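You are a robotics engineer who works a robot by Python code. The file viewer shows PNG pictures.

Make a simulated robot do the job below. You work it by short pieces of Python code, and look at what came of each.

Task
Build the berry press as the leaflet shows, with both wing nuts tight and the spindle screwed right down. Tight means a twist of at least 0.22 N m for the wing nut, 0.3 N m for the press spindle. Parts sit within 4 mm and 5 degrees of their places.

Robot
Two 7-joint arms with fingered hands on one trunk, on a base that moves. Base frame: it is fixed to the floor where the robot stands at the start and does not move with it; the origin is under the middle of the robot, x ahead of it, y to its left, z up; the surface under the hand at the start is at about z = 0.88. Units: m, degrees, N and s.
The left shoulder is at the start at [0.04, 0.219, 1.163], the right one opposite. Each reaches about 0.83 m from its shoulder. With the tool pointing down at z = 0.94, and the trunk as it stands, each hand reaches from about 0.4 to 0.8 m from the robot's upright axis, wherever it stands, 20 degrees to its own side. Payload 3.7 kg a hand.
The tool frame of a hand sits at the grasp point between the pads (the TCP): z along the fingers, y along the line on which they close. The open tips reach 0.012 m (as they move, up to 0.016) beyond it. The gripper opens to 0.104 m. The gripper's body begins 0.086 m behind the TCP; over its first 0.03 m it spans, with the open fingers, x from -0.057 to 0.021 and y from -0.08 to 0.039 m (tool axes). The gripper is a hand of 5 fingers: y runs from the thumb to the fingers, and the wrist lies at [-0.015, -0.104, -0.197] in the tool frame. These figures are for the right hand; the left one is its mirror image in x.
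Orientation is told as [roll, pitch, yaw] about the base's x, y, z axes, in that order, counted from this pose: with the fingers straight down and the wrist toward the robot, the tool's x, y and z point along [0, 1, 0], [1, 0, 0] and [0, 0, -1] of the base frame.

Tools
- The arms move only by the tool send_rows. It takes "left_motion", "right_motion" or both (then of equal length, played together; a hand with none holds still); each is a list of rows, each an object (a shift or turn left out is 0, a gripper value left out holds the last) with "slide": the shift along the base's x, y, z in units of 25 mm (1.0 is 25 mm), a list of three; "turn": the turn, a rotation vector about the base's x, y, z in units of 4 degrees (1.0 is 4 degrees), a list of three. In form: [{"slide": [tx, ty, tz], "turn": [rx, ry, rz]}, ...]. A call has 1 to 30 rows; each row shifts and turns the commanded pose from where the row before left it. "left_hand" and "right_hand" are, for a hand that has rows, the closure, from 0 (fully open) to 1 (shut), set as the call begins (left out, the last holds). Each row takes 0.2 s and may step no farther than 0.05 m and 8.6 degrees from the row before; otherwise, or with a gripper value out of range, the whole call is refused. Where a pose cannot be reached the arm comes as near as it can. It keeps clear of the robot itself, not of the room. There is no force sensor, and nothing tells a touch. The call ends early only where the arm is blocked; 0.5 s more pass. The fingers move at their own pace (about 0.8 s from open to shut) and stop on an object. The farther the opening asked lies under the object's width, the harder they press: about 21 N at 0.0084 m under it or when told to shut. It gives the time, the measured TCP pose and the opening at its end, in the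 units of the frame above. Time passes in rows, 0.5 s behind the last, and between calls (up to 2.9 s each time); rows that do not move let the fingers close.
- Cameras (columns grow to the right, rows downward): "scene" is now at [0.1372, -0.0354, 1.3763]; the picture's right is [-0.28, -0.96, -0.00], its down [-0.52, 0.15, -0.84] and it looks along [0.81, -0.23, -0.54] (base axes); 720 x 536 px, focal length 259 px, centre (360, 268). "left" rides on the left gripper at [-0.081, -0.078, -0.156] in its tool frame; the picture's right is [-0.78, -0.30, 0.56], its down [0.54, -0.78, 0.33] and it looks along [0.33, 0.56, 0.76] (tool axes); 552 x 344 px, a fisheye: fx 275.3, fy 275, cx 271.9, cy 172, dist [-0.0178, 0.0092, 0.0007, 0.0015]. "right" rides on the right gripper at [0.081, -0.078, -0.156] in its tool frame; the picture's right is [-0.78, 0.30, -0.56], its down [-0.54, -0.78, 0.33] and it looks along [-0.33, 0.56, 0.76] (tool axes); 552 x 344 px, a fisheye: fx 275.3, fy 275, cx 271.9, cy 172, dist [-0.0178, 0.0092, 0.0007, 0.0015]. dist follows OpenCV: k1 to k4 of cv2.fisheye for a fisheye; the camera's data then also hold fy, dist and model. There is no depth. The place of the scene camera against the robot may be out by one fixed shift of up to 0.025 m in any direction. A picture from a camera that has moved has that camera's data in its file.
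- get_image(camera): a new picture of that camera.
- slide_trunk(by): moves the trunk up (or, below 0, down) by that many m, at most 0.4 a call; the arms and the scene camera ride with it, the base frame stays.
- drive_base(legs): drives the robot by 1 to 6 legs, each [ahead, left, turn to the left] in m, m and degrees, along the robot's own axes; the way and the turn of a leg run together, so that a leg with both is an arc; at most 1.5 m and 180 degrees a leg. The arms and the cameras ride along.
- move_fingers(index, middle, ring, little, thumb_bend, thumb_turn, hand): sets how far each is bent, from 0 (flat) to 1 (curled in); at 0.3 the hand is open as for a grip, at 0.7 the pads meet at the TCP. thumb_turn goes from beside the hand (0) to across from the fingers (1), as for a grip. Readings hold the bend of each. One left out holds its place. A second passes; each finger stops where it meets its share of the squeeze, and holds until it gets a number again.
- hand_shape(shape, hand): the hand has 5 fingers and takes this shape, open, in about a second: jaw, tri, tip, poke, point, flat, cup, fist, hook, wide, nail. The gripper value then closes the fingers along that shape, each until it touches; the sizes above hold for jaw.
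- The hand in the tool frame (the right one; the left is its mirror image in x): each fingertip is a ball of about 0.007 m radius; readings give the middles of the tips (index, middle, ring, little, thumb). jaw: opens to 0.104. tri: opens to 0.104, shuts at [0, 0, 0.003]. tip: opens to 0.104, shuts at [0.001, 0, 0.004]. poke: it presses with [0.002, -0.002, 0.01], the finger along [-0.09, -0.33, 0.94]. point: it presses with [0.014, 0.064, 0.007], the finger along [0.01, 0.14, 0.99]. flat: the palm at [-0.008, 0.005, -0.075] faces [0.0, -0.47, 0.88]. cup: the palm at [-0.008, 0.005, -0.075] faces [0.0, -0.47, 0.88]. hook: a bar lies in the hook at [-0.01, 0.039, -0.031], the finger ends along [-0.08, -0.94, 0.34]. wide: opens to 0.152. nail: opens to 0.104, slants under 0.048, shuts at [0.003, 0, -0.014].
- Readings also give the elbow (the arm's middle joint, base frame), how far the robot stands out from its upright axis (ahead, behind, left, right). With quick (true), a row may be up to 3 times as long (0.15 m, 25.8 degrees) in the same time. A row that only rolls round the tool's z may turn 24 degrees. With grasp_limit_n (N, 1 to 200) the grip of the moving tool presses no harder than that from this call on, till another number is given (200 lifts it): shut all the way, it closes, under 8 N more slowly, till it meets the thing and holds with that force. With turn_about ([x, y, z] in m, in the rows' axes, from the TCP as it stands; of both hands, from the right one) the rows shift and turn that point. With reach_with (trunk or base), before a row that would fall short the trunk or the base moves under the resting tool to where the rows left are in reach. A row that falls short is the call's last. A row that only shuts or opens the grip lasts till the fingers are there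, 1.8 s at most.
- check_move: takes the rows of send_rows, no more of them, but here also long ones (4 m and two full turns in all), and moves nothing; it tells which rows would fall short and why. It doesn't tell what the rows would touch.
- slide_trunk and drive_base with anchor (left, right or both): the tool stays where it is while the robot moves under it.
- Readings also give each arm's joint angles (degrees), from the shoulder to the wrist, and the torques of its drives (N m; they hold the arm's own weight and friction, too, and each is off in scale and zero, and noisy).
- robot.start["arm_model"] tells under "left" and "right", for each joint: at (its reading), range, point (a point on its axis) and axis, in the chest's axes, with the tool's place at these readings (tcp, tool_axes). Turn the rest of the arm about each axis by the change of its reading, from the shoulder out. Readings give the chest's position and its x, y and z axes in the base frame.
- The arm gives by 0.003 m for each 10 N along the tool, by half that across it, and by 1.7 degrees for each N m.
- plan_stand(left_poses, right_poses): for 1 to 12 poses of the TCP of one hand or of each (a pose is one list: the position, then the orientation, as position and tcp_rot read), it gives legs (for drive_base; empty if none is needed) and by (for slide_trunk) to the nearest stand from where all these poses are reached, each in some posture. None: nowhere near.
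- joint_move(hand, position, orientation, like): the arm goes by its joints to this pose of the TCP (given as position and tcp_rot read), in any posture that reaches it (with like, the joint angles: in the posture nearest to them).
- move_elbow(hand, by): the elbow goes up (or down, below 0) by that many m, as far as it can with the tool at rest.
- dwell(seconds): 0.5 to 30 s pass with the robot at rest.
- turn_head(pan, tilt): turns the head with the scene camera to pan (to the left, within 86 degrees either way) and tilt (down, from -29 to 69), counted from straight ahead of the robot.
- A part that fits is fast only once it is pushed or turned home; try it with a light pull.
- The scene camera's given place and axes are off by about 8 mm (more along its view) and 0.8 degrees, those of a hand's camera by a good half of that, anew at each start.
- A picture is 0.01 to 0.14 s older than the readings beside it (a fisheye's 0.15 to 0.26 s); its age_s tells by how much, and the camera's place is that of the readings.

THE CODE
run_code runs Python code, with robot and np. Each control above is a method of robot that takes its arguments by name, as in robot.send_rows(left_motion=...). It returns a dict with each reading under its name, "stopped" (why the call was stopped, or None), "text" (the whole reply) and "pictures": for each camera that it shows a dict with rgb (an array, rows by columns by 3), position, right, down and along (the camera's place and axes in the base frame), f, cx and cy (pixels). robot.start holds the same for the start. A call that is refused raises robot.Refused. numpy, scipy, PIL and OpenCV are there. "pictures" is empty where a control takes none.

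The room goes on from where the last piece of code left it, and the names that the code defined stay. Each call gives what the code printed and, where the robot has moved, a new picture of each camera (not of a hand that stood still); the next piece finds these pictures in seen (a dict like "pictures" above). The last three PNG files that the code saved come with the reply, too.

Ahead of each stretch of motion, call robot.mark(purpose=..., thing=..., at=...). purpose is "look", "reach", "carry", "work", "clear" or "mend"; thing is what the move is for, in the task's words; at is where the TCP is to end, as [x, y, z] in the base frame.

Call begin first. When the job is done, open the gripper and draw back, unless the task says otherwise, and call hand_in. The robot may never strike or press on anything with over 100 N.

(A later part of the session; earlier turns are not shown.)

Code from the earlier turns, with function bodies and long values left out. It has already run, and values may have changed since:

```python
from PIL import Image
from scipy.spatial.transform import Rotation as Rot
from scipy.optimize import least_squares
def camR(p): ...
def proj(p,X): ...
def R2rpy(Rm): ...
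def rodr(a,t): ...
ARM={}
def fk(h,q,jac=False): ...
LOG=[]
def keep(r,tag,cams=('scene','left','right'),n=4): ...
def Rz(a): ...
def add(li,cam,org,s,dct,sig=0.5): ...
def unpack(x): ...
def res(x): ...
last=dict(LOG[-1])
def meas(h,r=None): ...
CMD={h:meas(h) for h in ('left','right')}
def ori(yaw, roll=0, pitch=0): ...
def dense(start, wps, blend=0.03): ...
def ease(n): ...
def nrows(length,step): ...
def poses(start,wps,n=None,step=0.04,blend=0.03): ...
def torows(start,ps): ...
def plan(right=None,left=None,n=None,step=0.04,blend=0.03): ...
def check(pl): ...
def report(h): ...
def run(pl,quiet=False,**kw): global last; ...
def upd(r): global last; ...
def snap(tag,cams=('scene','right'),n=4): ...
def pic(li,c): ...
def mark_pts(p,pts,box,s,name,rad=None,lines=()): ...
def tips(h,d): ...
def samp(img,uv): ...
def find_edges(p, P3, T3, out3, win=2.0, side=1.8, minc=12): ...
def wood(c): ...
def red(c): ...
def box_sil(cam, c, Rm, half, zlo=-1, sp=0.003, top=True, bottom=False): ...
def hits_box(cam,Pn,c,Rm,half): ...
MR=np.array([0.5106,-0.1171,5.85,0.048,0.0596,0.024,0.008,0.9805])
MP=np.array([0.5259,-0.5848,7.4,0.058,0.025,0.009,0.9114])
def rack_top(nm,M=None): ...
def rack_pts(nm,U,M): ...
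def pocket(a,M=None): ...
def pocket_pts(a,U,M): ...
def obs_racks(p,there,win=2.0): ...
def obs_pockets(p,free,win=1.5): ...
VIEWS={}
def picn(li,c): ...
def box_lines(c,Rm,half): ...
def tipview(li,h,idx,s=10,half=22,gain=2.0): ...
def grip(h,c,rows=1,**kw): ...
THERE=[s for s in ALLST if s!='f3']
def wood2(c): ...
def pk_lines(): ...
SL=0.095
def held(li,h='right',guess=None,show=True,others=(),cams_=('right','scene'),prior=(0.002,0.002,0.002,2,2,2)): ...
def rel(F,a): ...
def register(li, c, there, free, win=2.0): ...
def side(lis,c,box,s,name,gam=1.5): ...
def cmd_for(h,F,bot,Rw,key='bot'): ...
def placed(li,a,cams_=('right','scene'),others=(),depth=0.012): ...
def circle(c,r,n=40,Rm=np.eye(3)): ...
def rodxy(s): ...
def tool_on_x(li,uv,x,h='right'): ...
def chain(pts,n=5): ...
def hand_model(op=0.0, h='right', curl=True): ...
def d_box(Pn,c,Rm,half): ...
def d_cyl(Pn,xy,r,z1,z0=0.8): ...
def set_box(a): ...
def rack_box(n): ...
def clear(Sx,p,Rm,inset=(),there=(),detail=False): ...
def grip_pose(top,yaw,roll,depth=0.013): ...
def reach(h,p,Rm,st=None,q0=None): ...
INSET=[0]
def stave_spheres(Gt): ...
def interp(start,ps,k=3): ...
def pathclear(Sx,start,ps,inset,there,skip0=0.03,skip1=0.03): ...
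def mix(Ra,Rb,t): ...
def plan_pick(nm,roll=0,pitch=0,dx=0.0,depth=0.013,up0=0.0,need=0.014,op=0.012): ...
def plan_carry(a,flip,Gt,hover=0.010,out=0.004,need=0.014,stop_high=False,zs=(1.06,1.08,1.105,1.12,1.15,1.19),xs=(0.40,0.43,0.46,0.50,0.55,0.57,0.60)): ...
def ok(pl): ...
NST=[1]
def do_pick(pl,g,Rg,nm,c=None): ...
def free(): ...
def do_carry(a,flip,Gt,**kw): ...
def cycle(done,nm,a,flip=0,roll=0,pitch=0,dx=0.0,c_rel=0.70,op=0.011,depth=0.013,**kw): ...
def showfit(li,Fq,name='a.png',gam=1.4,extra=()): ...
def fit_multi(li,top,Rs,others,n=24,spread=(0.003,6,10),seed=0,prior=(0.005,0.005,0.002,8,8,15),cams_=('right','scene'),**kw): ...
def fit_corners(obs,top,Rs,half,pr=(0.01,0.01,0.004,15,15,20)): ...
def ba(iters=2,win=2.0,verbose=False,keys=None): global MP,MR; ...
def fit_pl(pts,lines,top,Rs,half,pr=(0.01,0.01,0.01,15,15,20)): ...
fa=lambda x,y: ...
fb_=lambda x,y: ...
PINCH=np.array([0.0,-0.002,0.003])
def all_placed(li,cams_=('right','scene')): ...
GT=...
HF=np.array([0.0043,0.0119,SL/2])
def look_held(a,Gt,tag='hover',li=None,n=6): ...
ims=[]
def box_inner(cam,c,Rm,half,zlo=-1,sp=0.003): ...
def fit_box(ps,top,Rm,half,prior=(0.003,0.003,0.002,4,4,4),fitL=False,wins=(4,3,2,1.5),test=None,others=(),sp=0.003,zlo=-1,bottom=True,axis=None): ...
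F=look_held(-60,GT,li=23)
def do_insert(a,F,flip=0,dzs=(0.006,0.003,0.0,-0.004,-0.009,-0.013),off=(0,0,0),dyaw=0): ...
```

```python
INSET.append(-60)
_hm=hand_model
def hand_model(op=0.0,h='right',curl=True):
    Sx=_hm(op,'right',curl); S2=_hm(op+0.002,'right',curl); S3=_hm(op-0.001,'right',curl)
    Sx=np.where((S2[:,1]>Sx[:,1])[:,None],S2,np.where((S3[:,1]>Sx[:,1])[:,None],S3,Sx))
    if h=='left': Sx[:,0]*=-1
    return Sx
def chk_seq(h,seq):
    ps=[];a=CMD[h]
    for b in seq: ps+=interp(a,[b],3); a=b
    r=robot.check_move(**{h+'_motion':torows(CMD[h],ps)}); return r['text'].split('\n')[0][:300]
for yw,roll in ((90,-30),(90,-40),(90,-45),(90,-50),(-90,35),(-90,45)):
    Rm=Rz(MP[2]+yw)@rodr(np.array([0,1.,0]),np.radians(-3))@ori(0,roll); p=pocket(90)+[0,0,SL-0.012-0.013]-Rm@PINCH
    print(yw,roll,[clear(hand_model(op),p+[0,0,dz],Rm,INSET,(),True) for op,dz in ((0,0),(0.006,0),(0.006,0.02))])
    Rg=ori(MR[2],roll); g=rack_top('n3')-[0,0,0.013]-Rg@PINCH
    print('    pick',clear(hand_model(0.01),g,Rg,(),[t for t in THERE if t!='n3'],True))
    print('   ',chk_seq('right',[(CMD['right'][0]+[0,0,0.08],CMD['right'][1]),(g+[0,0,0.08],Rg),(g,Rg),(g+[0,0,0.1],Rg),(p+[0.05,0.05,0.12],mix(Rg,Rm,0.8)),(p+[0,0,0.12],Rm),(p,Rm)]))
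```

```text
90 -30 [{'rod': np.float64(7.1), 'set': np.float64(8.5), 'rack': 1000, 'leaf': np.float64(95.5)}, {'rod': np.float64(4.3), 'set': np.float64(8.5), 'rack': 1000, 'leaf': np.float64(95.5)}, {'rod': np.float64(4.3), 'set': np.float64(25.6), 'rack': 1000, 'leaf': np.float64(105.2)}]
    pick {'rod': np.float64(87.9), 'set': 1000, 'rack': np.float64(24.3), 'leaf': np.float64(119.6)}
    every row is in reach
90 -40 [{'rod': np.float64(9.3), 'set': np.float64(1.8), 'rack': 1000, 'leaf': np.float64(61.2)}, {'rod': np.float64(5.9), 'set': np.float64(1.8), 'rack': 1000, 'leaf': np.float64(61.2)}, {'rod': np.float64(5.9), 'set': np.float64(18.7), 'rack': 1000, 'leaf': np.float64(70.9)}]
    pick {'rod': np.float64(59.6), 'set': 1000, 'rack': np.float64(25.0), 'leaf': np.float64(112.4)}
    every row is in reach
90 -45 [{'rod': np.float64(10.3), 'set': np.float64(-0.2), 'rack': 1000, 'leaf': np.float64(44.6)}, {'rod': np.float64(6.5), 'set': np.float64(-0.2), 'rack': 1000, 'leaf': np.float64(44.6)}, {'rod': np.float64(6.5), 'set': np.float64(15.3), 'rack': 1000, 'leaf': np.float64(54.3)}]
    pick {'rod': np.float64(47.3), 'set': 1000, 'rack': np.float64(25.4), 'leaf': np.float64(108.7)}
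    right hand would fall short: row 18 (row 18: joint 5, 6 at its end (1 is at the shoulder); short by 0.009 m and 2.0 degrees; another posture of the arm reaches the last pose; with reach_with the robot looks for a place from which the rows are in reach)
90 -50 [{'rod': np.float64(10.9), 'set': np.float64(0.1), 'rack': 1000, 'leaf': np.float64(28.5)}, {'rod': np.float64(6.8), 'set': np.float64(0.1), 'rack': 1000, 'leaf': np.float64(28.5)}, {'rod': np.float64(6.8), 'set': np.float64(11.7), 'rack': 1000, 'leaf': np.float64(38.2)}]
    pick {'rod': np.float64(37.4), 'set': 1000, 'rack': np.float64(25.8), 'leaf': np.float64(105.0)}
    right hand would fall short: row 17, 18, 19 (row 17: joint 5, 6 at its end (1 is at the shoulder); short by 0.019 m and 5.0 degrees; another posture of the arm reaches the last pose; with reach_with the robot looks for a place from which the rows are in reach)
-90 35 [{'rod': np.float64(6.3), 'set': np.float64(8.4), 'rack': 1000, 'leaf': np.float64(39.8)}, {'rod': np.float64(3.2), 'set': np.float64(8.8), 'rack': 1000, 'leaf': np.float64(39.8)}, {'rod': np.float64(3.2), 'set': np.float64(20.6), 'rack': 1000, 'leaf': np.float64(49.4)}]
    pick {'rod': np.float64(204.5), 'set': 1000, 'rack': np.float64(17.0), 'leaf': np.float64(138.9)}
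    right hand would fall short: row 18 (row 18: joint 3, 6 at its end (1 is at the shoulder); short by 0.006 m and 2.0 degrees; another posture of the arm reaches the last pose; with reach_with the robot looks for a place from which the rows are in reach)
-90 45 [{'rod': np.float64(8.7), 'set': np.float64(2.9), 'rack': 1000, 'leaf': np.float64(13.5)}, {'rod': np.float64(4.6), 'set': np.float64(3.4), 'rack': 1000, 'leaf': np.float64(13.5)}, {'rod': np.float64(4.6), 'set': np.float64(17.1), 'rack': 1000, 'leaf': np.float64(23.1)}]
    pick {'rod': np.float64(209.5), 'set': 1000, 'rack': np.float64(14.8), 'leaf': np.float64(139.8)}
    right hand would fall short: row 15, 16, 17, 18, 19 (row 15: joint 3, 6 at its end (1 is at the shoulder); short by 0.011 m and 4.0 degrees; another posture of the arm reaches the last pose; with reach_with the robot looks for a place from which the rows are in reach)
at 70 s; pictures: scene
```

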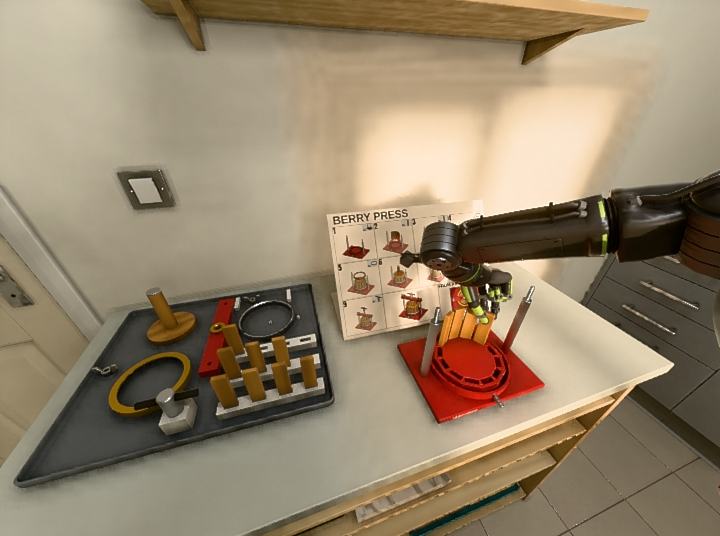

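```python
def do_pick(pl,g,Rg,nm,c=None):
    NST[0]+=1; robot.mark(purpose='reach',thing='stave %d'%NST[0],at=[float(v) for v in g])
    r=run(pl,**({} if c is None else {'right_hand':c}))
    pp,Rt=meas('right')
    if r['stopped'] or np.linalg.norm(pp-g)>0.0045: print('NOT AT THE STAVE'); return None
    keep(last,'around '+nm,('right',),2); VIEWS[(len(LOG)-1,'right')]=(list(THERE),[])
    grip('right',1.0); THERE.remove(nm)
    return (Rg.T@(rack_top(nm)-g)+[0,0.0007,0],Rg.T@Rz(MR[2])@rodr(np.array([0,1.,0]),np.radians(2.8)))
pl,g,Rg=plan_pick('n3',-33,up0=1,op=0.010)
if ok(pl):
    Gt=do_pick(pl,g,Rg,'n3',0.73)
    if Gt is not None:
        GT=Gt; pl,hp,Rm=plan_carry(90,0,Gt,out=0.0,stop_high=True,zs=(1.10,1.12,1.15))
        if ok(pl):
            robot.mark(purpose='carry',thing='stave 5',at=[float(v) for v in hp-[0,0,0.022]])
            r=run(pl); print('elbow',last['right_elbow'],'tips',[last['right_fingertips'][i] for i in (0,1,4)])
            F=look_held(90,Gt,'high')
```

```text
pick n3 clear mm [ 6.  23.6] via (1.05, 0.57) rows 18
right t 75.4 at [ 0.5236 -0.26    0.9726] rot [32.6, 0.0, 6.1] meas-cmd mm [0.5 0.1 0.9] deg [-0.4 -0.   0. ] open 0.028 q [ 101   42 -110  124   44  -48  117]
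right t 77.1 at [ 0.5239 -0.2603  0.9722] rot [32.6, 0.1, 6.0] meas-cmd mm [ 0.8 -0.2  0.5] deg [-0.4  0.1 -0.1] open 0.0042 q [ 101   42 -110  124   44  -48  117]
tips [[0.0084, 0.0072, 0.0053], [-0.0099, 0.009, 0.0038], [-0.0005, -0.0106, 0.0024]] bend [0.68, 0.69, 0.98, 0.99, 0.68, 1.0]
carry 90 clear mm [19. 19.] via (1.02, 1.1, 0.6) rows 18
right t 81.7 at [ 0.5172 -0.5253  1.1015] rot [33.0, -2.9, 97.6] meas-cmd mm [0.4 0.2 1.5] deg [0.1 0.  0.1] open 0.0046 q [ 100   50  -90   64  144 -112  -50]
elbow [0.3746, -0.7091, 1.2017] tips [[0.0088, 0.0072, 0.0042], [-0.0085, 0.0088, 0.0028], [-0.0011, -0.0106, 0.0025]]
LOG 26 high 90
right reg 177 [-0.1  0.6  0.3] [-0.11 -0.06  0.04]
scene reg 357 [ 0.1 -0.   0.1] [-0.01 -0.02  0.01]
bottom - pocket (radial, tangential, z) mm [  2.1  -2.7 100.6] tilt [-0.9 -1.2  1.9] n [117, 15] in tool [ 6.  -1.4 -7.7]
spread of starts mm [0.  0.1 0.  0.  0.  2.1] planned [ 7.1 -1.3 -7.9] elbow [0.3746, -0.7091, 1.2017]
at 82 s; pictures: scene, right, a.png
```

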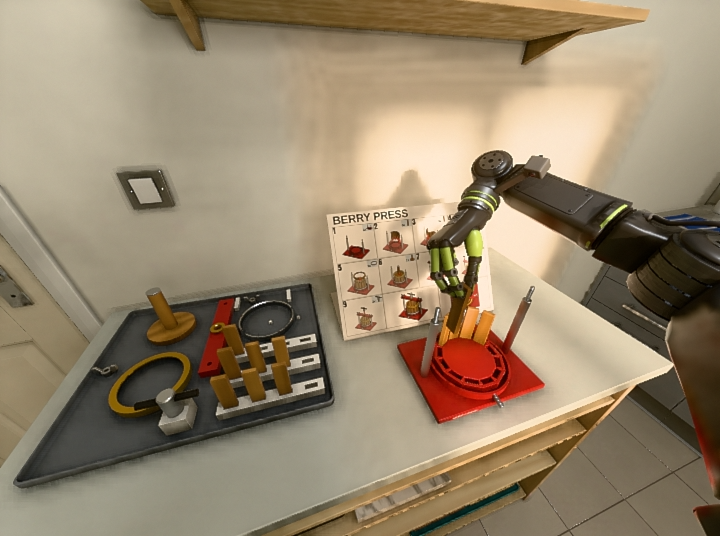

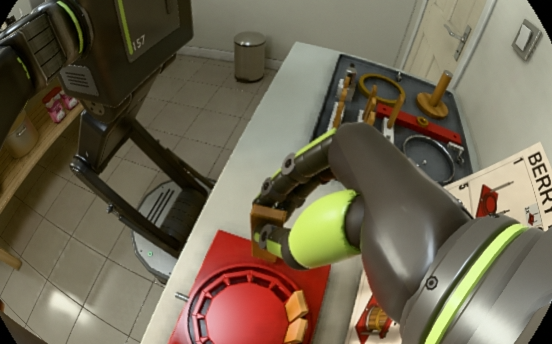

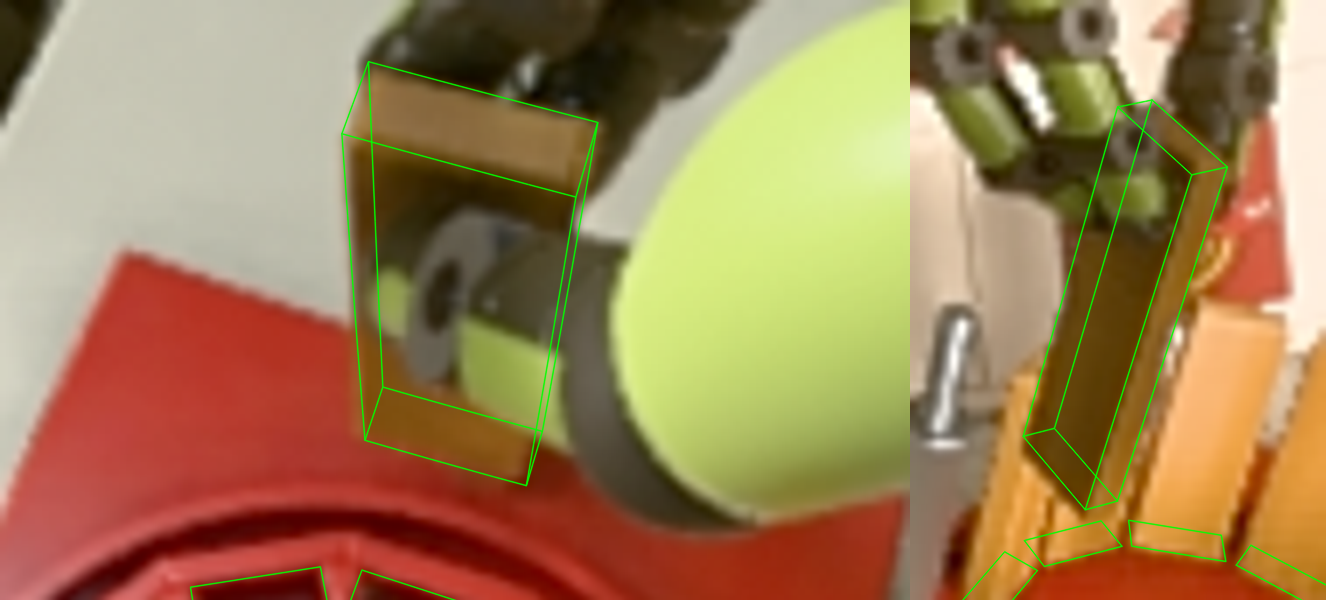

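```python
def armsim(h,seq,q0=None,chest=None):
    q=np.array(last[h+'_joint angles'] if q0 is None else q0,float); cp=np.array(last['chest position']); cR=np.array(last['chest axes']).T; rng=ARM[h]['rng']; out=[]
    for p,Rm in seq:
        pc,Rc=cR.T@(p-cp),cR.T@Rm
        for i in range(15):
            pp,RR,J,ps=fk(h,q,True); e=np.r_[pc-pp,0.2*Rot.from_matrix(Rc@RR.T).as_rotvec()]; J=J*np.array([1,1,1,.2,.2,.2])[:,None]
            q=np.clip(q+np.degrees(J.T@np.linalg.solve(J@J.T+1e-5*np.eye(6),e)),rng[:,0],rng[:,1])
        pp,RR,J,ps=fk(h,q,True); out.append((q.copy(),cp+ps[3]@cR.T,cp+ps[5]@cR.T,np.linalg.norm(pc-pp)))
    return out
def forearm_room(el,wr):
    W=np.linspace(el,wr,20); return min((d_cyl(W,rodxy(s),0.004,1.077)-0.05).min() for s in (1,-1))
a=90; Rw=Rz(MP[2]+a)
end=cmd_for('right',F,pocket(a)+[0,0,0.008],Rw); fin=cmd_for('right',F,pocket(a)+[0,0,-0.013],Rw)
ps=poses(CMD['right'],[cmd_for('right',F,pocket(a)+[0,0,0.08],Rw),end],step=0.022,blend=0.01)
for q,el,wr,e in armsim('right',ps[::2]+[fin]): print(np.round(q),el,wr,round(e,4),round(forearm_room(el,wr),3))
print([clear(hand_model(0),*q,INSET,(),True) for q in (ps[2],ps[-3],end,fin)])
pl={'right':ps}
if ok(pl):
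    r=run(pl); print('tips',[last['right_fingertips'][i] for i in (0,1,4)])
    F=look_held(90,F['tool'])
```

```text
[  99.   50.  -90.   65.  143. -111.  -51.] [ 0.373  -0.7077  1.2   ] [ 0.6497 -0.6215  1.246 ] 0.0 0.098
[  96.   52.  -91.   67.  141. -108.  -52.] [ 0.37   -0.7129  1.1878] [ 0.648  -0.6225  1.2136] 0.0 0.076
[  93.   52.  -92.   67.  140. -105.  -55.] [ 0.3694 -0.7147  1.1736] [ 0.648  -0.6225  1.1762] 0.0 0.05
[  91.   52.  -93.   67.  139. -103.  -57.] [ 0.3695 -0.7148  1.1674] [ 0.648  -0.6225  1.1599] 0.0 0.038
[  89.   52.  -93.   67.  138. -102.  -59.] [ 0.37   -0.7142  1.1595] [ 0.648  -0.6225  1.1389] 0.0 0.023
[{'rod': np.float64(13.5), 'set': np.float64(64.1), 'rack': 1000, 'leaf': np.float64(123.0)}, {'rod': np.float64(8.5), 'set': np.float64(35.7), 'rack': 1000, 'leaf': np.float64(104.9)}, {'rod': np.float64(7.6), 'set': np.float64(21.8), 'rack': 1000, 'leaf': np.float64(97.0)}, {'rod': np.float64(7.6), 'set': np.float64(4.0), 'rack': 1000, 'leaf': np.float64(86.9)}]
right t 83.5 at [ 0.5153 -0.5256  1.0085] rot [33.8, -1.8, 95.4] meas-cmd mm [-0.2  0.5  1.1] deg [ 0.3 -0.1 -0.1] open 0.002 q [  92   52  -93   68  140 -103  -56]
tips [[0.0087, 0.0075, 0.004], [-0.0085, 0.0088, 0.0028], [0.0006, -0.0109, 0.0025]]
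LOG 27 hover 90
right reg 193 [ 0.  -0.5 -0.3] [0.05 0.1  0.2 ]
scene reg 346 [-0. -0.  0.] [ 0.   -0.01 -0.01]
bottom - pocket (radial, tangential, z) mm [2.4 0.3 7.7] tilt [-0.6 -0.1  1.6] n [57, 60] in tool [ 6.7  0.4 -7.4]
spread of starts mm [0.  0.8 0.3 0.7 0.7 0.3] planned [ 6.  -1.4 -7.7] elbow [0.3688, -0.7207, 1.1659]
at 83 s; pictures: scene, right, a.png
```

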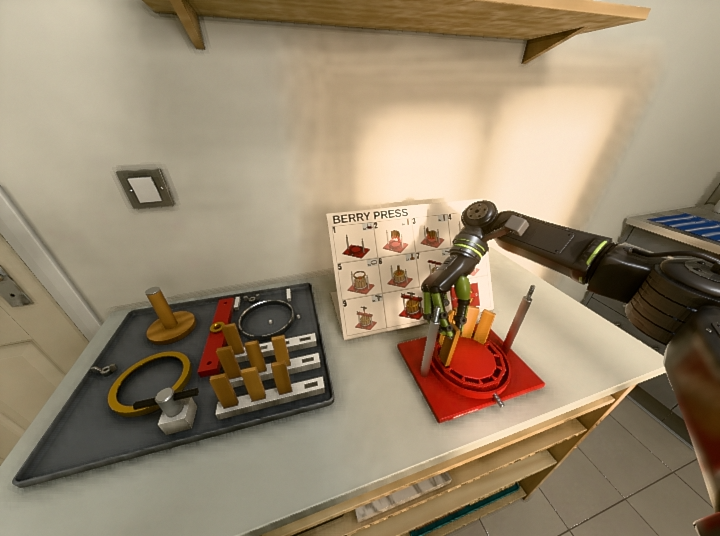

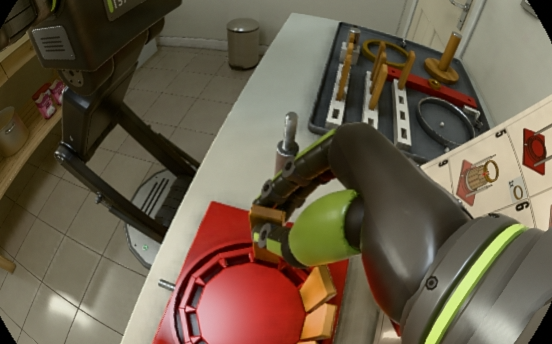

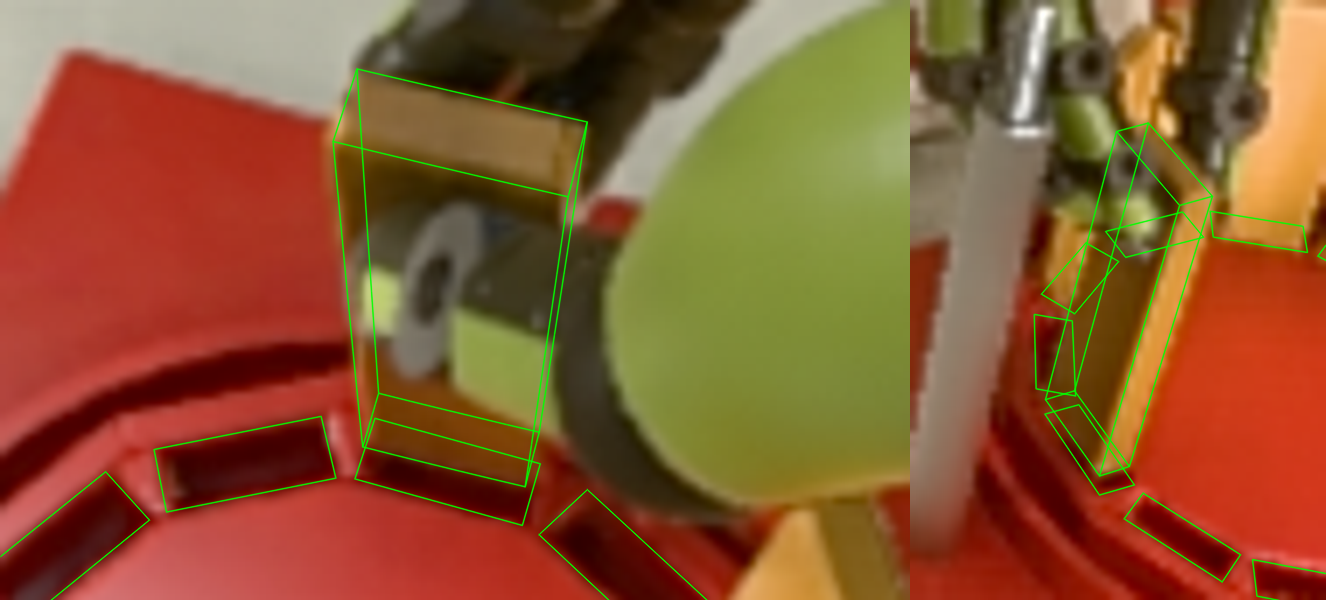

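```python
Fx=do_insert(90,F,off=(-0.0002,-0.0007,0)); print(last['right_elbow'])
```

```text
hand clearance {'rod': np.float64(11.2), 'set': np.float64(1.7), 'rack': 1000, 'leaf': np.float64(86.0)}
right t 84.9 at [ 0.5182 -0.5294  0.9862] rot [34.5, -1.2, 93.9] meas-cmd mm [ 0.4 -1.2 -0.5] deg [-0.2 -0.   0. ] open 0.0063 q [  89   52  -93   67  139 -102  -57]
tips [[0.0086, 0.0065, 0.0043], [-0.0085, 0.0088, 0.0028], [0.0006, -0.0109, 0.0025]] tq [13.17, -0.3, 5.84, -0.12, 0.64, -0.06, -0.11]
LOG 28 in 90
right reg 187 [-0.1 -1.4 -0.1] [0.17 0.03 0.06]
scene reg 349 [-0.1 -0.   0. ] [ 0.   -0.01 -0.01]
pocket 90 top z 1.0004 bottom - pocket (radial, tangential, z) mm [ -2.7  -3.6 -10.2] tilt [-1.8 -0.  -0.1] n [52, 40] in tool 
[0.3693, -0.7209, 1.1556]
at 85 s; pictures: scene, right, a.png
```

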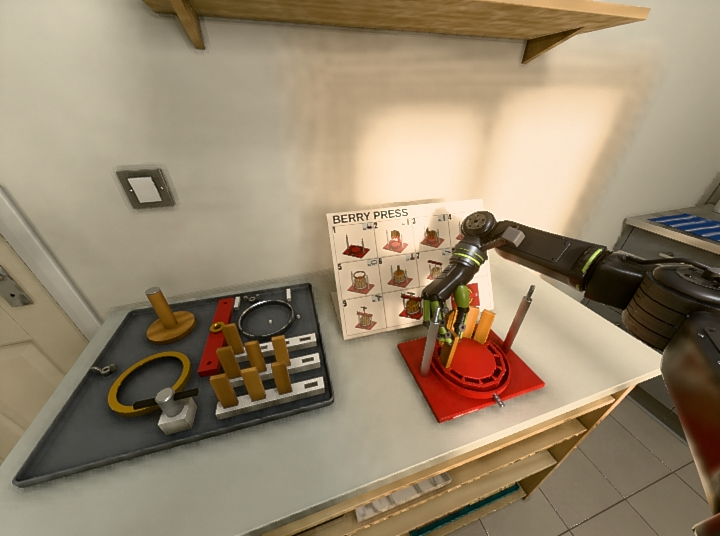

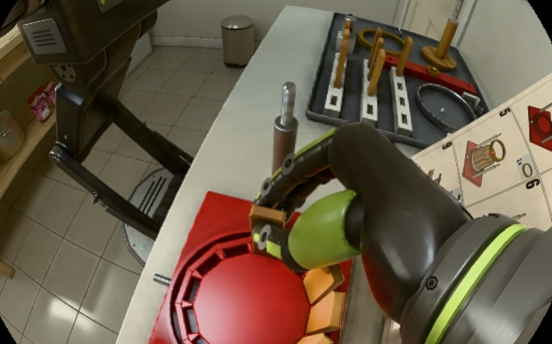

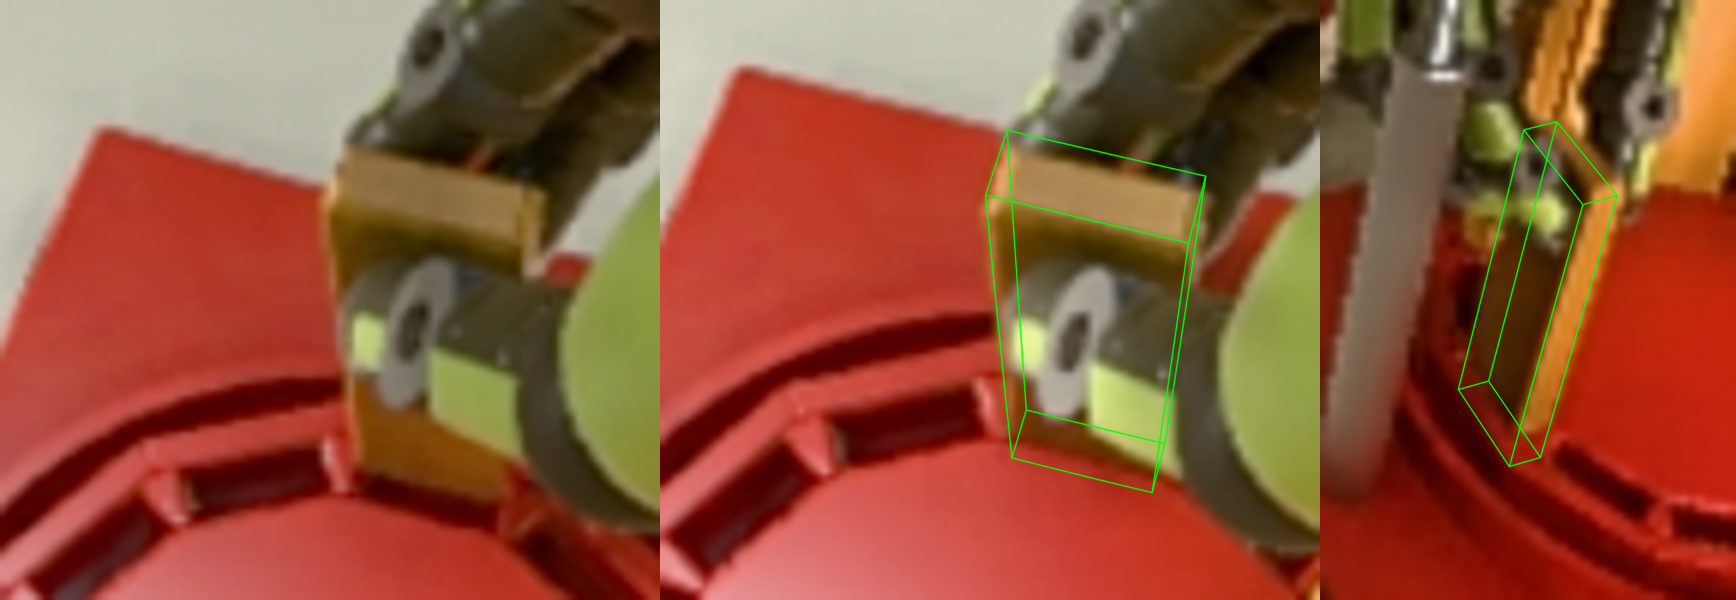

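```python
def cycle(done,nm,a,flip=0,roll=0,pitch=0,dx=0.0,c_rel=0.74,op=0.009,depth=0.013,**kw):
    if done not in INSET: INSET.append(done)
    pl,g,Rg=plan_pick(nm,roll,pitch,dx,depth,up0=1,op=op)
    if not ok(pl): return None
    Gt=do_pick(pl,g,Rg,nm,c_rel)
    if Gt is None: return None
    globals()['GT']=Gt
    return do_carry(a,flip,Gt,**kw)
INSET.append(90)
pl,g,Rg=plan_pick('f0',0,up0=1,op=0.009)
Sx=hand_model(0.009)
for (q,el,wr,e),pq in zip(armsim('right',pl['right']),pl['right']): print(pq[0],np.round(R2rpy(pq[1])),round(forearm_room(el,wr),3),{k:float(v) for k,v in clear(Sx,*pq,INSET,[t for t in THERE if t!='f0'],True).items()})
print(ok(pl))
```

```text
pick f0 clear mm [ 1.7 14. ] via (1.07, 0.57) rows 20
[ 0.5178 -0.5282  0.9867] [35. -1. 94.] 0.021 {'rod': 6.3, 'set': 1.7, 'rack': 270.9, 'leaf': 86.0}
[ 0.5178 -0.5282  0.9947] [35. -1. 94.] 0.026 {'rod': 6.3, 'set': 2.8, 'rack': 272.2, 'leaf': 89.9}
[ 0.5178 -0.5282  1.0084] [35. -1. 94.] 0.036 {'rod': 6.3, 'set': 3.1, 'rack': 275.0, 'leaf': 96.5}
[ 0.5178 -0.5282  1.0392] [35. -1. 94.] 0.059 {'rod': 7.8, 'set': 27.7, 'rack': 281.7, 'leaf': 111.4}
[ 0.5238 -0.5214  1.0612] [33. -0. 90.] 0.077 {'rod': 6.6, 'set': 50.2, 'rack': 281.5, 'leaf': 126.7}
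[ 0.5356 -0.5083  1.0634] [31.  2. 84.] 0.086 {'rod': 8.4, 'set': 56.3, 'rack': 271.7, 'leaf': 124.6}
[ 0.5474 -0.4952  1.0657] [29.  3. 77.] 0.095 {'rod': 21.7, 'set': 60.8, 'rack': 260.8, 'leaf': 116.3}
[ 0.5591 -0.4821  1.0679] [26.  5. 70.] 0.104 {'rod': 32.8, 'set': 68.2, 'rack': 250.8, 'leaf': 108.9}
[ 0.5701 -0.4645  1.0691] [23.  5. 63.] 0.113 {'rod': 38.0, 'set': 79.0, 'rack': 236.8, 'leaf': 102.3}
[ 0.5772 -0.4248  1.065 ] [20.  6. 56.] 0.124 {'rod': 53.8, 'set': 102.4, 'rack': 199.3, 'leaf': 95.4}
[ 0.5839 -0.3827  1.0603] [17.  6. 49.] 0.13 {'rod': 83.5, 'set': 136.2, 'rack': 159.8, 'leaf': 89.1}
[ 0.5907 -0.3407  1.0556] [14.  6. 42.] 0.124 {'rod': 118.9, 'set': 173.3, 'rack': 122.3, 'leaf': 83.5}
[ 0.5974 -0.2987  1.0509] [11.  6. 36.] 0.127 {'rod': 141.8, 'set': 213.0, 'rack': 88.8, 'leaf': 78.8}
[ 0.6041 -0.2566  1.0462] [ 9.  5. 29.] 0.136 {'rod': 172.5, 'set': 246.4, 'rack': 65.6, 'leaf': 84.4}
[ 0.6108 -0.2146  1.0415] [ 6.  4. 22.] 0.151 {'rod': 210.2, 'set': 280.6, 'rack': 52.4, 'leaf': 103.5}
[ 0.6175 -0.1725  1.0368] [ 3.  2. 15.] 0.168 {'rod': 253.6, 'set': 318.8, 'rack': 50.6, 'leaf': 131.5}
[ 0.6242 -0.1305  1.0321] [1. 1. 9.] 0.182 {'rod': 301.8, 'set': 360.2, 'rack': 49.7, 'leaf': 164.8}
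[ 0.627  -0.1052  1.0084] [0. 0. 6.] 0.18 {'rod': 323.2, 'set': 378.2, 'rack': 35.3, 'leaf': 183.0}
[ 0.627  -0.1029  0.9829] [0. 0. 6.] 0.17 {'rod': 317.6, 'set': 373.4, 'rack': 23.6, 'leaf': 181.6}
[ 0.627  -0.1029  0.9722] [0. 0. 6.] 0.166 {'rod': 314.7, 'set': 370.9, 'rack': 19.9, 'leaf': 180.3}
True
at 85 s; pictures: scene
```

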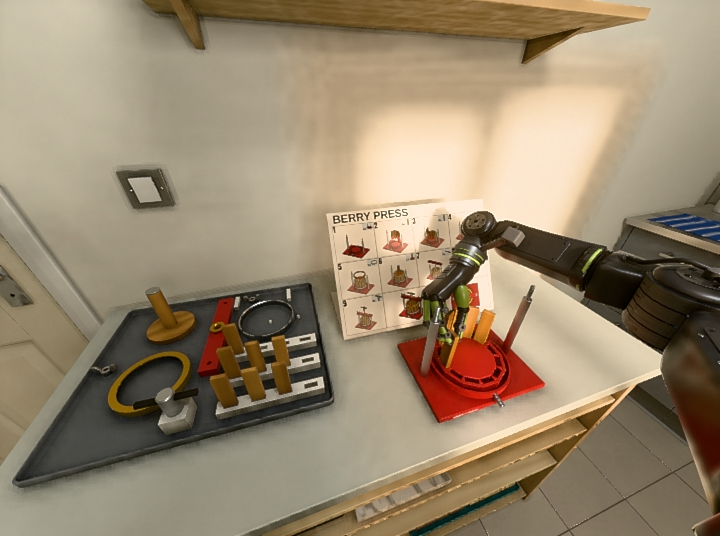

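```python
_pc=pathclear
def pathclear(Sx,start,ps,inset,there,skip0=0.003,skip1=0.03): return _pc(Sx,start,ps,inset,there,skip0,skip1)
F=cycle(90,'f0',60,out=0.003)
```

```text
pick f0 clear mm [ 1.7 18.1] via (1.11, 0.57) rows 21
right t 91.0 at [ 0.6272 -0.104   0.9732] rot [-0.1, 0.1, 6.3] meas-cmd mm [ 0.2 -1.1  1. ] deg [-0.1  0.1  0.2] open 0.0271 q [ 101   -8 -106   63   72  -69   79]
right t 92.7 at [ 0.627  -0.1039  0.973 ] rot [-0.1, 0.1, 6.3] meas-cmd mm [-0.  -1.   0.8] deg [-0.1  0.1  0.2] open 0.0043 q [ 101   -8 -106   63   72  -69   79]
tips [[0.0083, 0.007, 0.0051], [-0.0078, 0.0087, 0.0039], [-0.0004, -0.0126, 0.0033]] bend [0.69, 0.69, 0.98, 0.99, 0.66, 1.0]
carry 60 clear mm [ 6.3 14.7] via (1.02, 1.06, 0.57) rows 17
right t 97.1 at [ 0.5476 -0.527   1.0123] rot [-0.1, -2.7, 67.4] meas-cmd mm [0.8 0.  1.6] deg [-0.1 -0.1 -0.1] open 0.0036 q [ 89  75 -81 104 113 -64 -35]
tips [[0.0093, 0.0069, 0.0066], [-0.0093, 0.0083, 0.0043], [-0.0004, -0.0126, 0.0033]]
LOG 30 hover 60
right reg 116 [ 0.8  1.1 -0.4] [-0.09  0.08  0.02]
scene reg 320 [ 0. -0. -0.] [ 0.   -0.01  0.01]
bottom - pocket (radial, tangential, z) mm [ 0.4  0.8 10.5] tilt [0.  1.1 3. ] n [106, 17] in tool [ 1.5 -2.5 -8.9]
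spread of starts mm [0.  0.1 0.1 0.2 0.2 9.7] planned [  0.   -1.3 -10. ] elbow [0.2677, -0.7931, 1.1626]
at 97 s; pictures: scene, right, a.png
```

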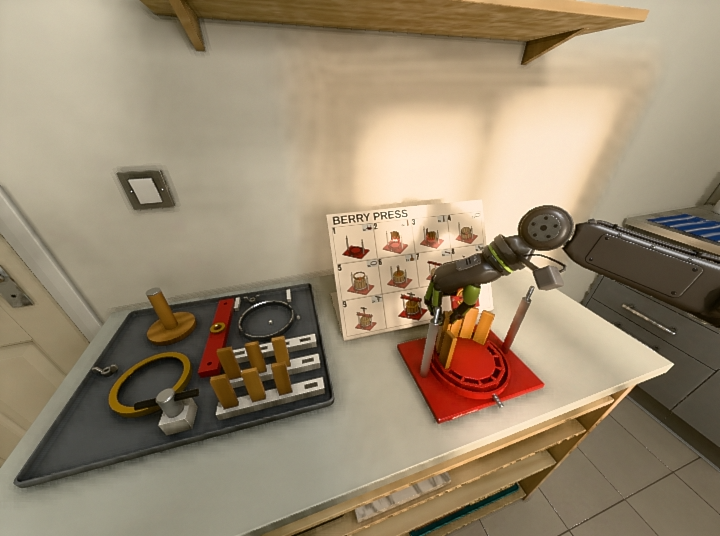

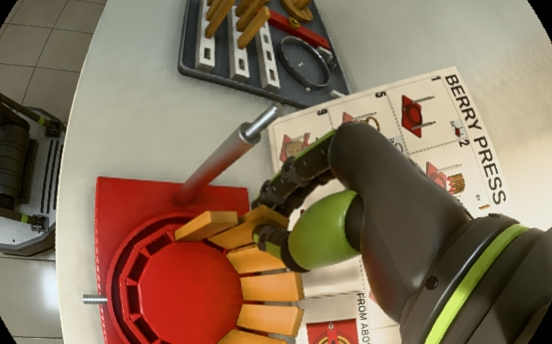

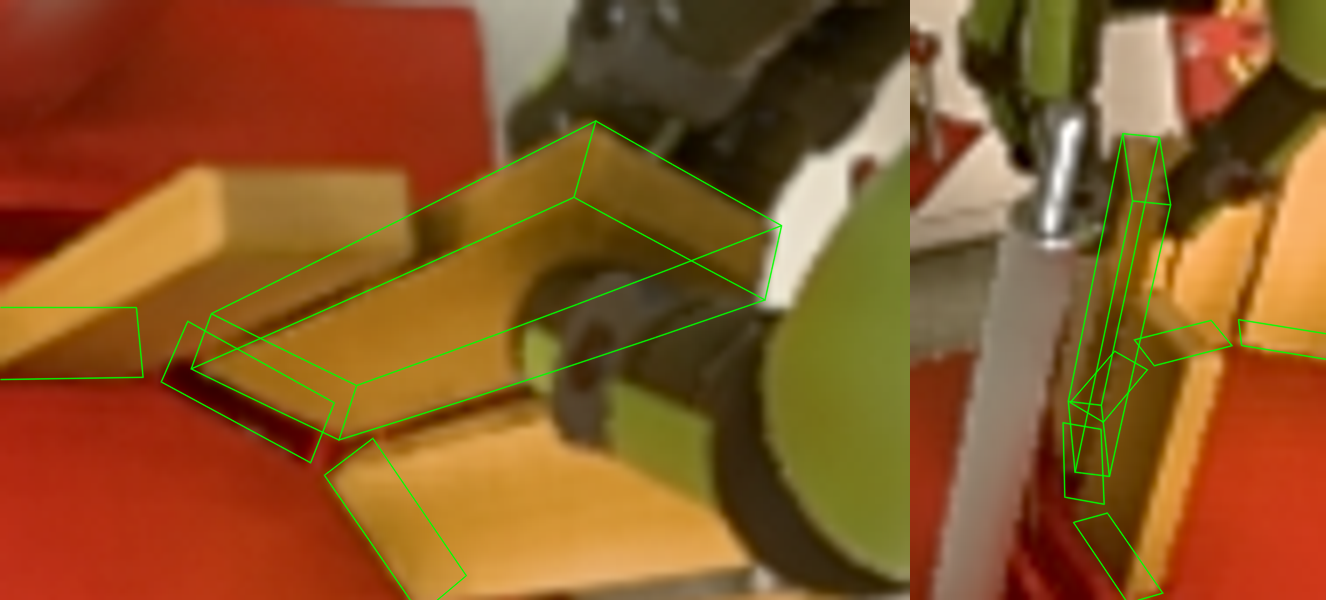

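```python
Fx=do_insert(60,F)
```

```text
hand clearance {'rod': np.float64(24.9), 'set': np.float64(6.2), 'rack': 1000, 'leaf': np.float64(125.4)}
right t 98.8 at [ 0.5491 -0.5298  0.9884] rot [-0.2, -4.2, 64.2] meas-cmd mm [ 2.3 -0.5  1.1] deg [ 0.1 -0.3 -0.3] open 0.0036 q [ 86  77 -82 106 112 -58 -34]
tips [[0.0079, 0.0045, 0.0038], [-0.0093, 0.006, 0.0028], [0.0011, -0.0082, 0.002]] tq [7.98, 0.24, 6.18, 0.25, 0.27, 0.59, -0.02]
LOG 31 in 60
right reg 89 [-0.3  0.2  0.2] [-0.03 -0.    0.03]
scene reg 317 [-0. -0. -0.] [ 0.   -0.01  0.01]
pocket 60 top z 1.0014 bottom - pocket (radial, tangential, z) mm [ 2.3  1.7 -9.2] tilt [ 0.6 -1.6  0.7] n [27, 10] in tool
at 99 s; pictures: scene, right, a.png
```

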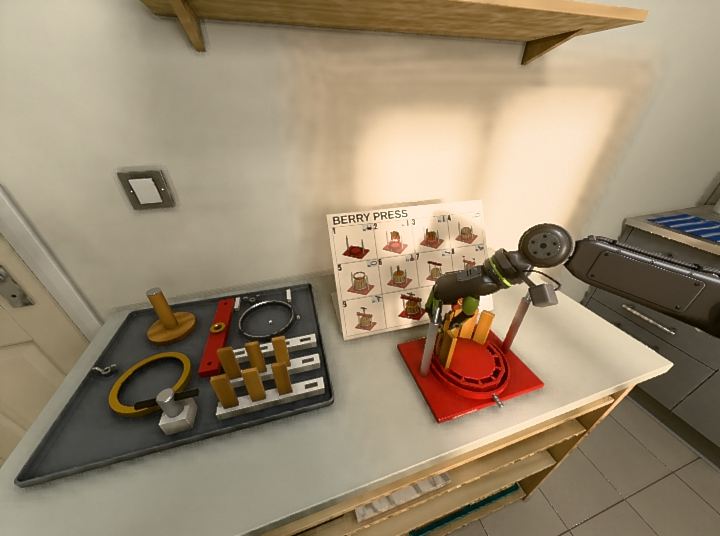

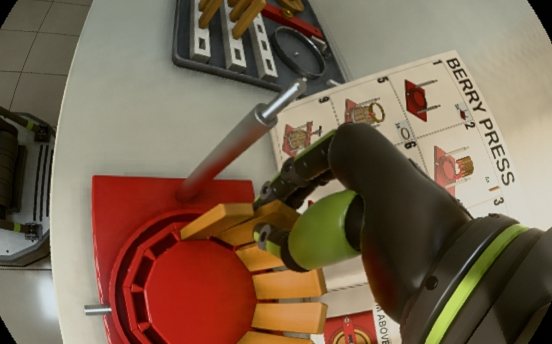

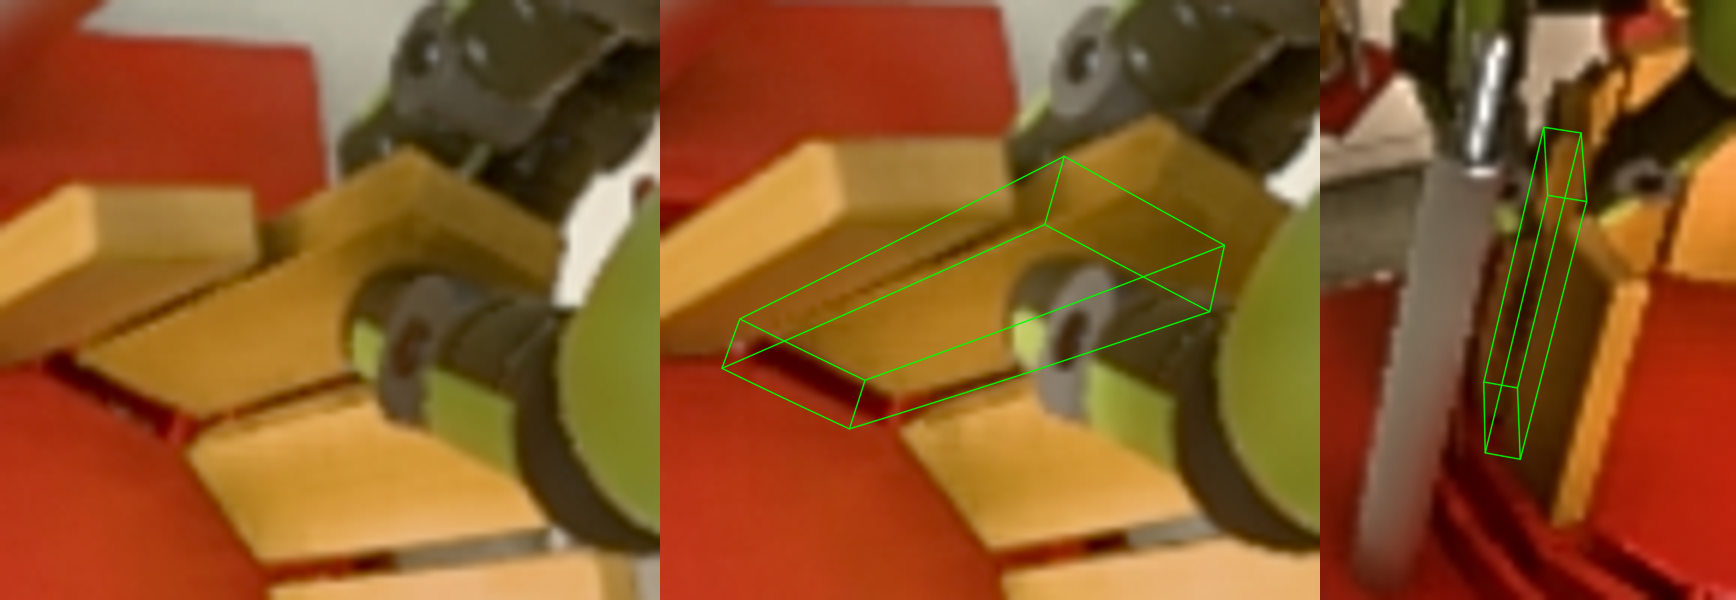

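```python
pp,Rt=meas('right'); a=60
Gs=(F['tool'][0]+[0,0.002,-0.0125],F['tool'][1]@rodr(np.array([0,1.,0]),np.radians(-2)))
F2=look_held(60,Gs,li=31)
side([30,31],'right',(190,205,280,275),10,'b.png',1.3)
```

```text
bottom - pocket (radial, tangential, z) mm [ 3.7 -1.2  0. ] tilt [ 1.1 -0.3 -0.2] n [82, 16] in tool [  0.1   1.6 -22.2]
spread of starts mm [ 0.   0.4  0.3  0.3  0.2 12.6] planned [  1.5  -0.5 -21.4] elbow [0.2591, -0.7985, 1.1602]
at 99 s; pictures: a.png, b.png
```

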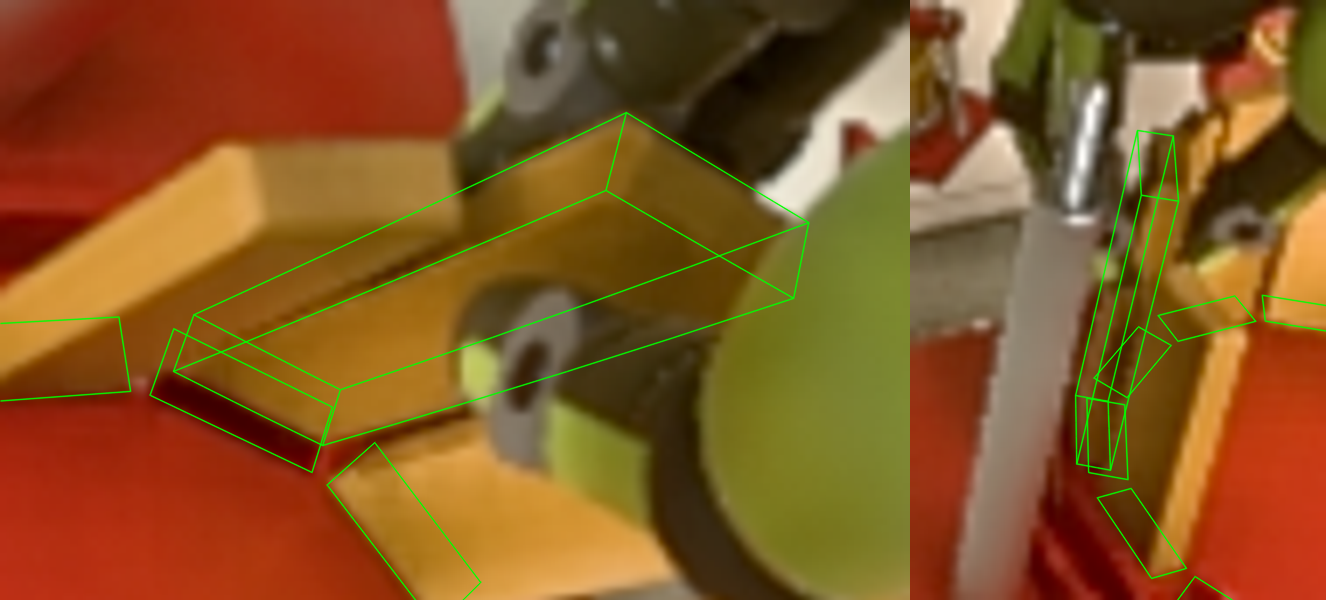

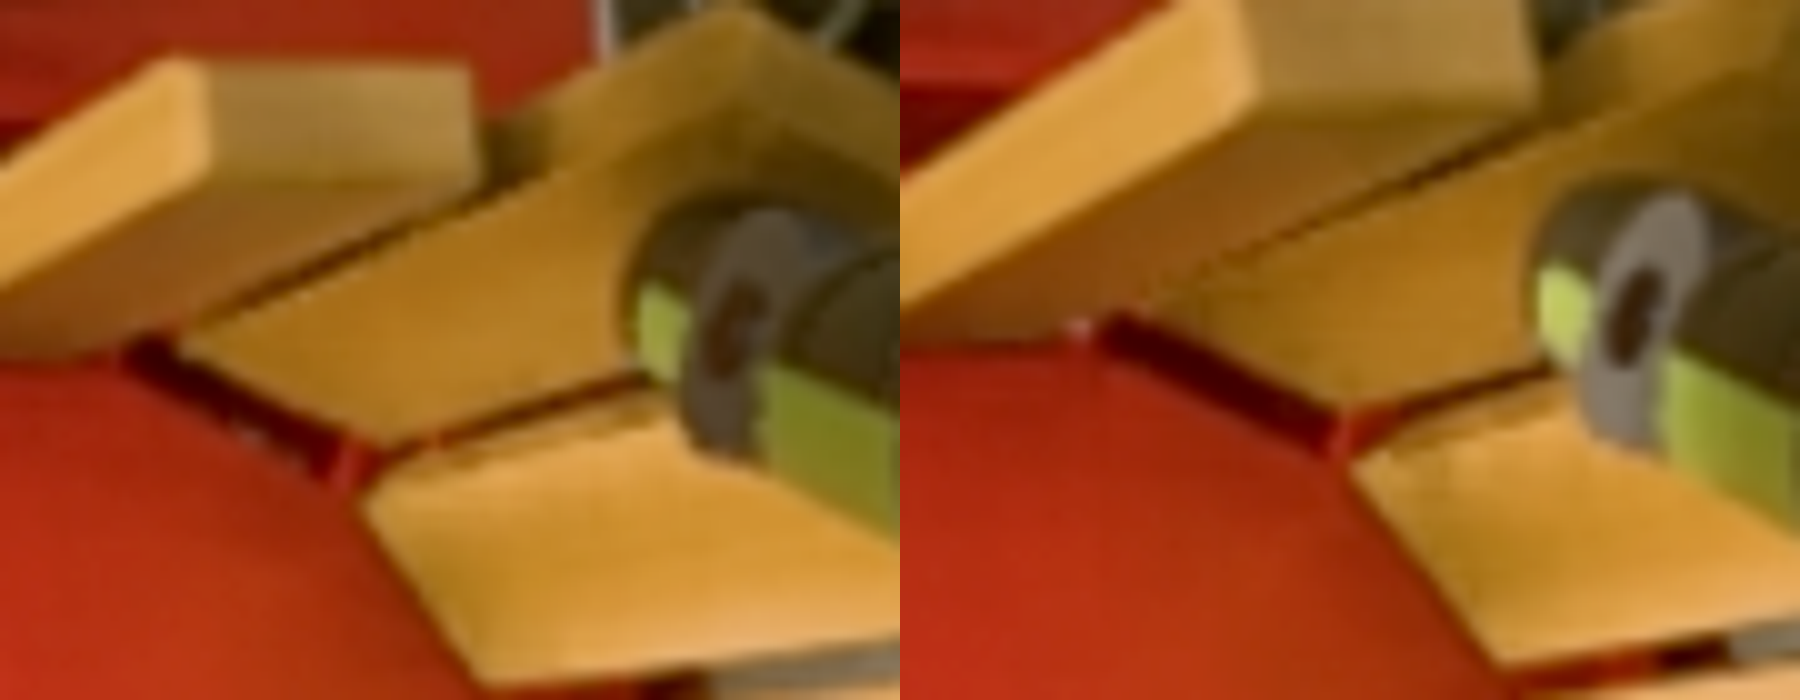

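```python
a=60; Rw=Rz(MP[2]+a)
w=[cmd_for('right',F2,F2['bot']+[0,0,0.003],F2['R']),cmd_for('right',F2,pocket(a)+[0,0,0.0035],Rw),cmd_for('right',F2,pocket(a)+[0,0,0.003],Rw)]
robot.mark(purpose='mend',thing='stave 6',at=[float(v) for v in w[-1][0]])
r=run({'right':w}); print('tips',[last['right_fingertips'][i] for i in (0,1,4)])
F=look_held(60,F2['tool'],n=5)
```

```text
right t 99.6 at [ 0.5417 -0.5319  0.9922] rot [-1.1, -3.8, 64.9] meas-cmd mm [-1.5 -0.5  1.9] deg [ 0.1 -0.   0.2] open 0.0004 q [ 86  78 -81 107 111 -59 -34]
tips [[0.0091, 0.0035, 0.0041], [-0.0086, 0.0062, 0.0036], [0.0017, -0.0087, 0.0017]]
LOG 32 hover 60
right reg 92 [-0.4 -0.9  0.9] [-0.08  0.1   0.29]
scene reg 321 [ 0.1 -0.1  0. ] [ 0.   -0.    0.01]
bottom - pocket (radial, tangential, z) mm [0.4 1.1 4.7] tilt [-0.3 -1.3 -1.3] n [85, 26] in tool [ -1.6   1.5 -23. ]
spread of starts mm [0.  0.1 0.2 0.1 0.1] planned [  0.1   1.6 -22.2] elbow [0.2534, -0.8012, 1.16]
at 100 s; pictures: scene, right, a.png
```

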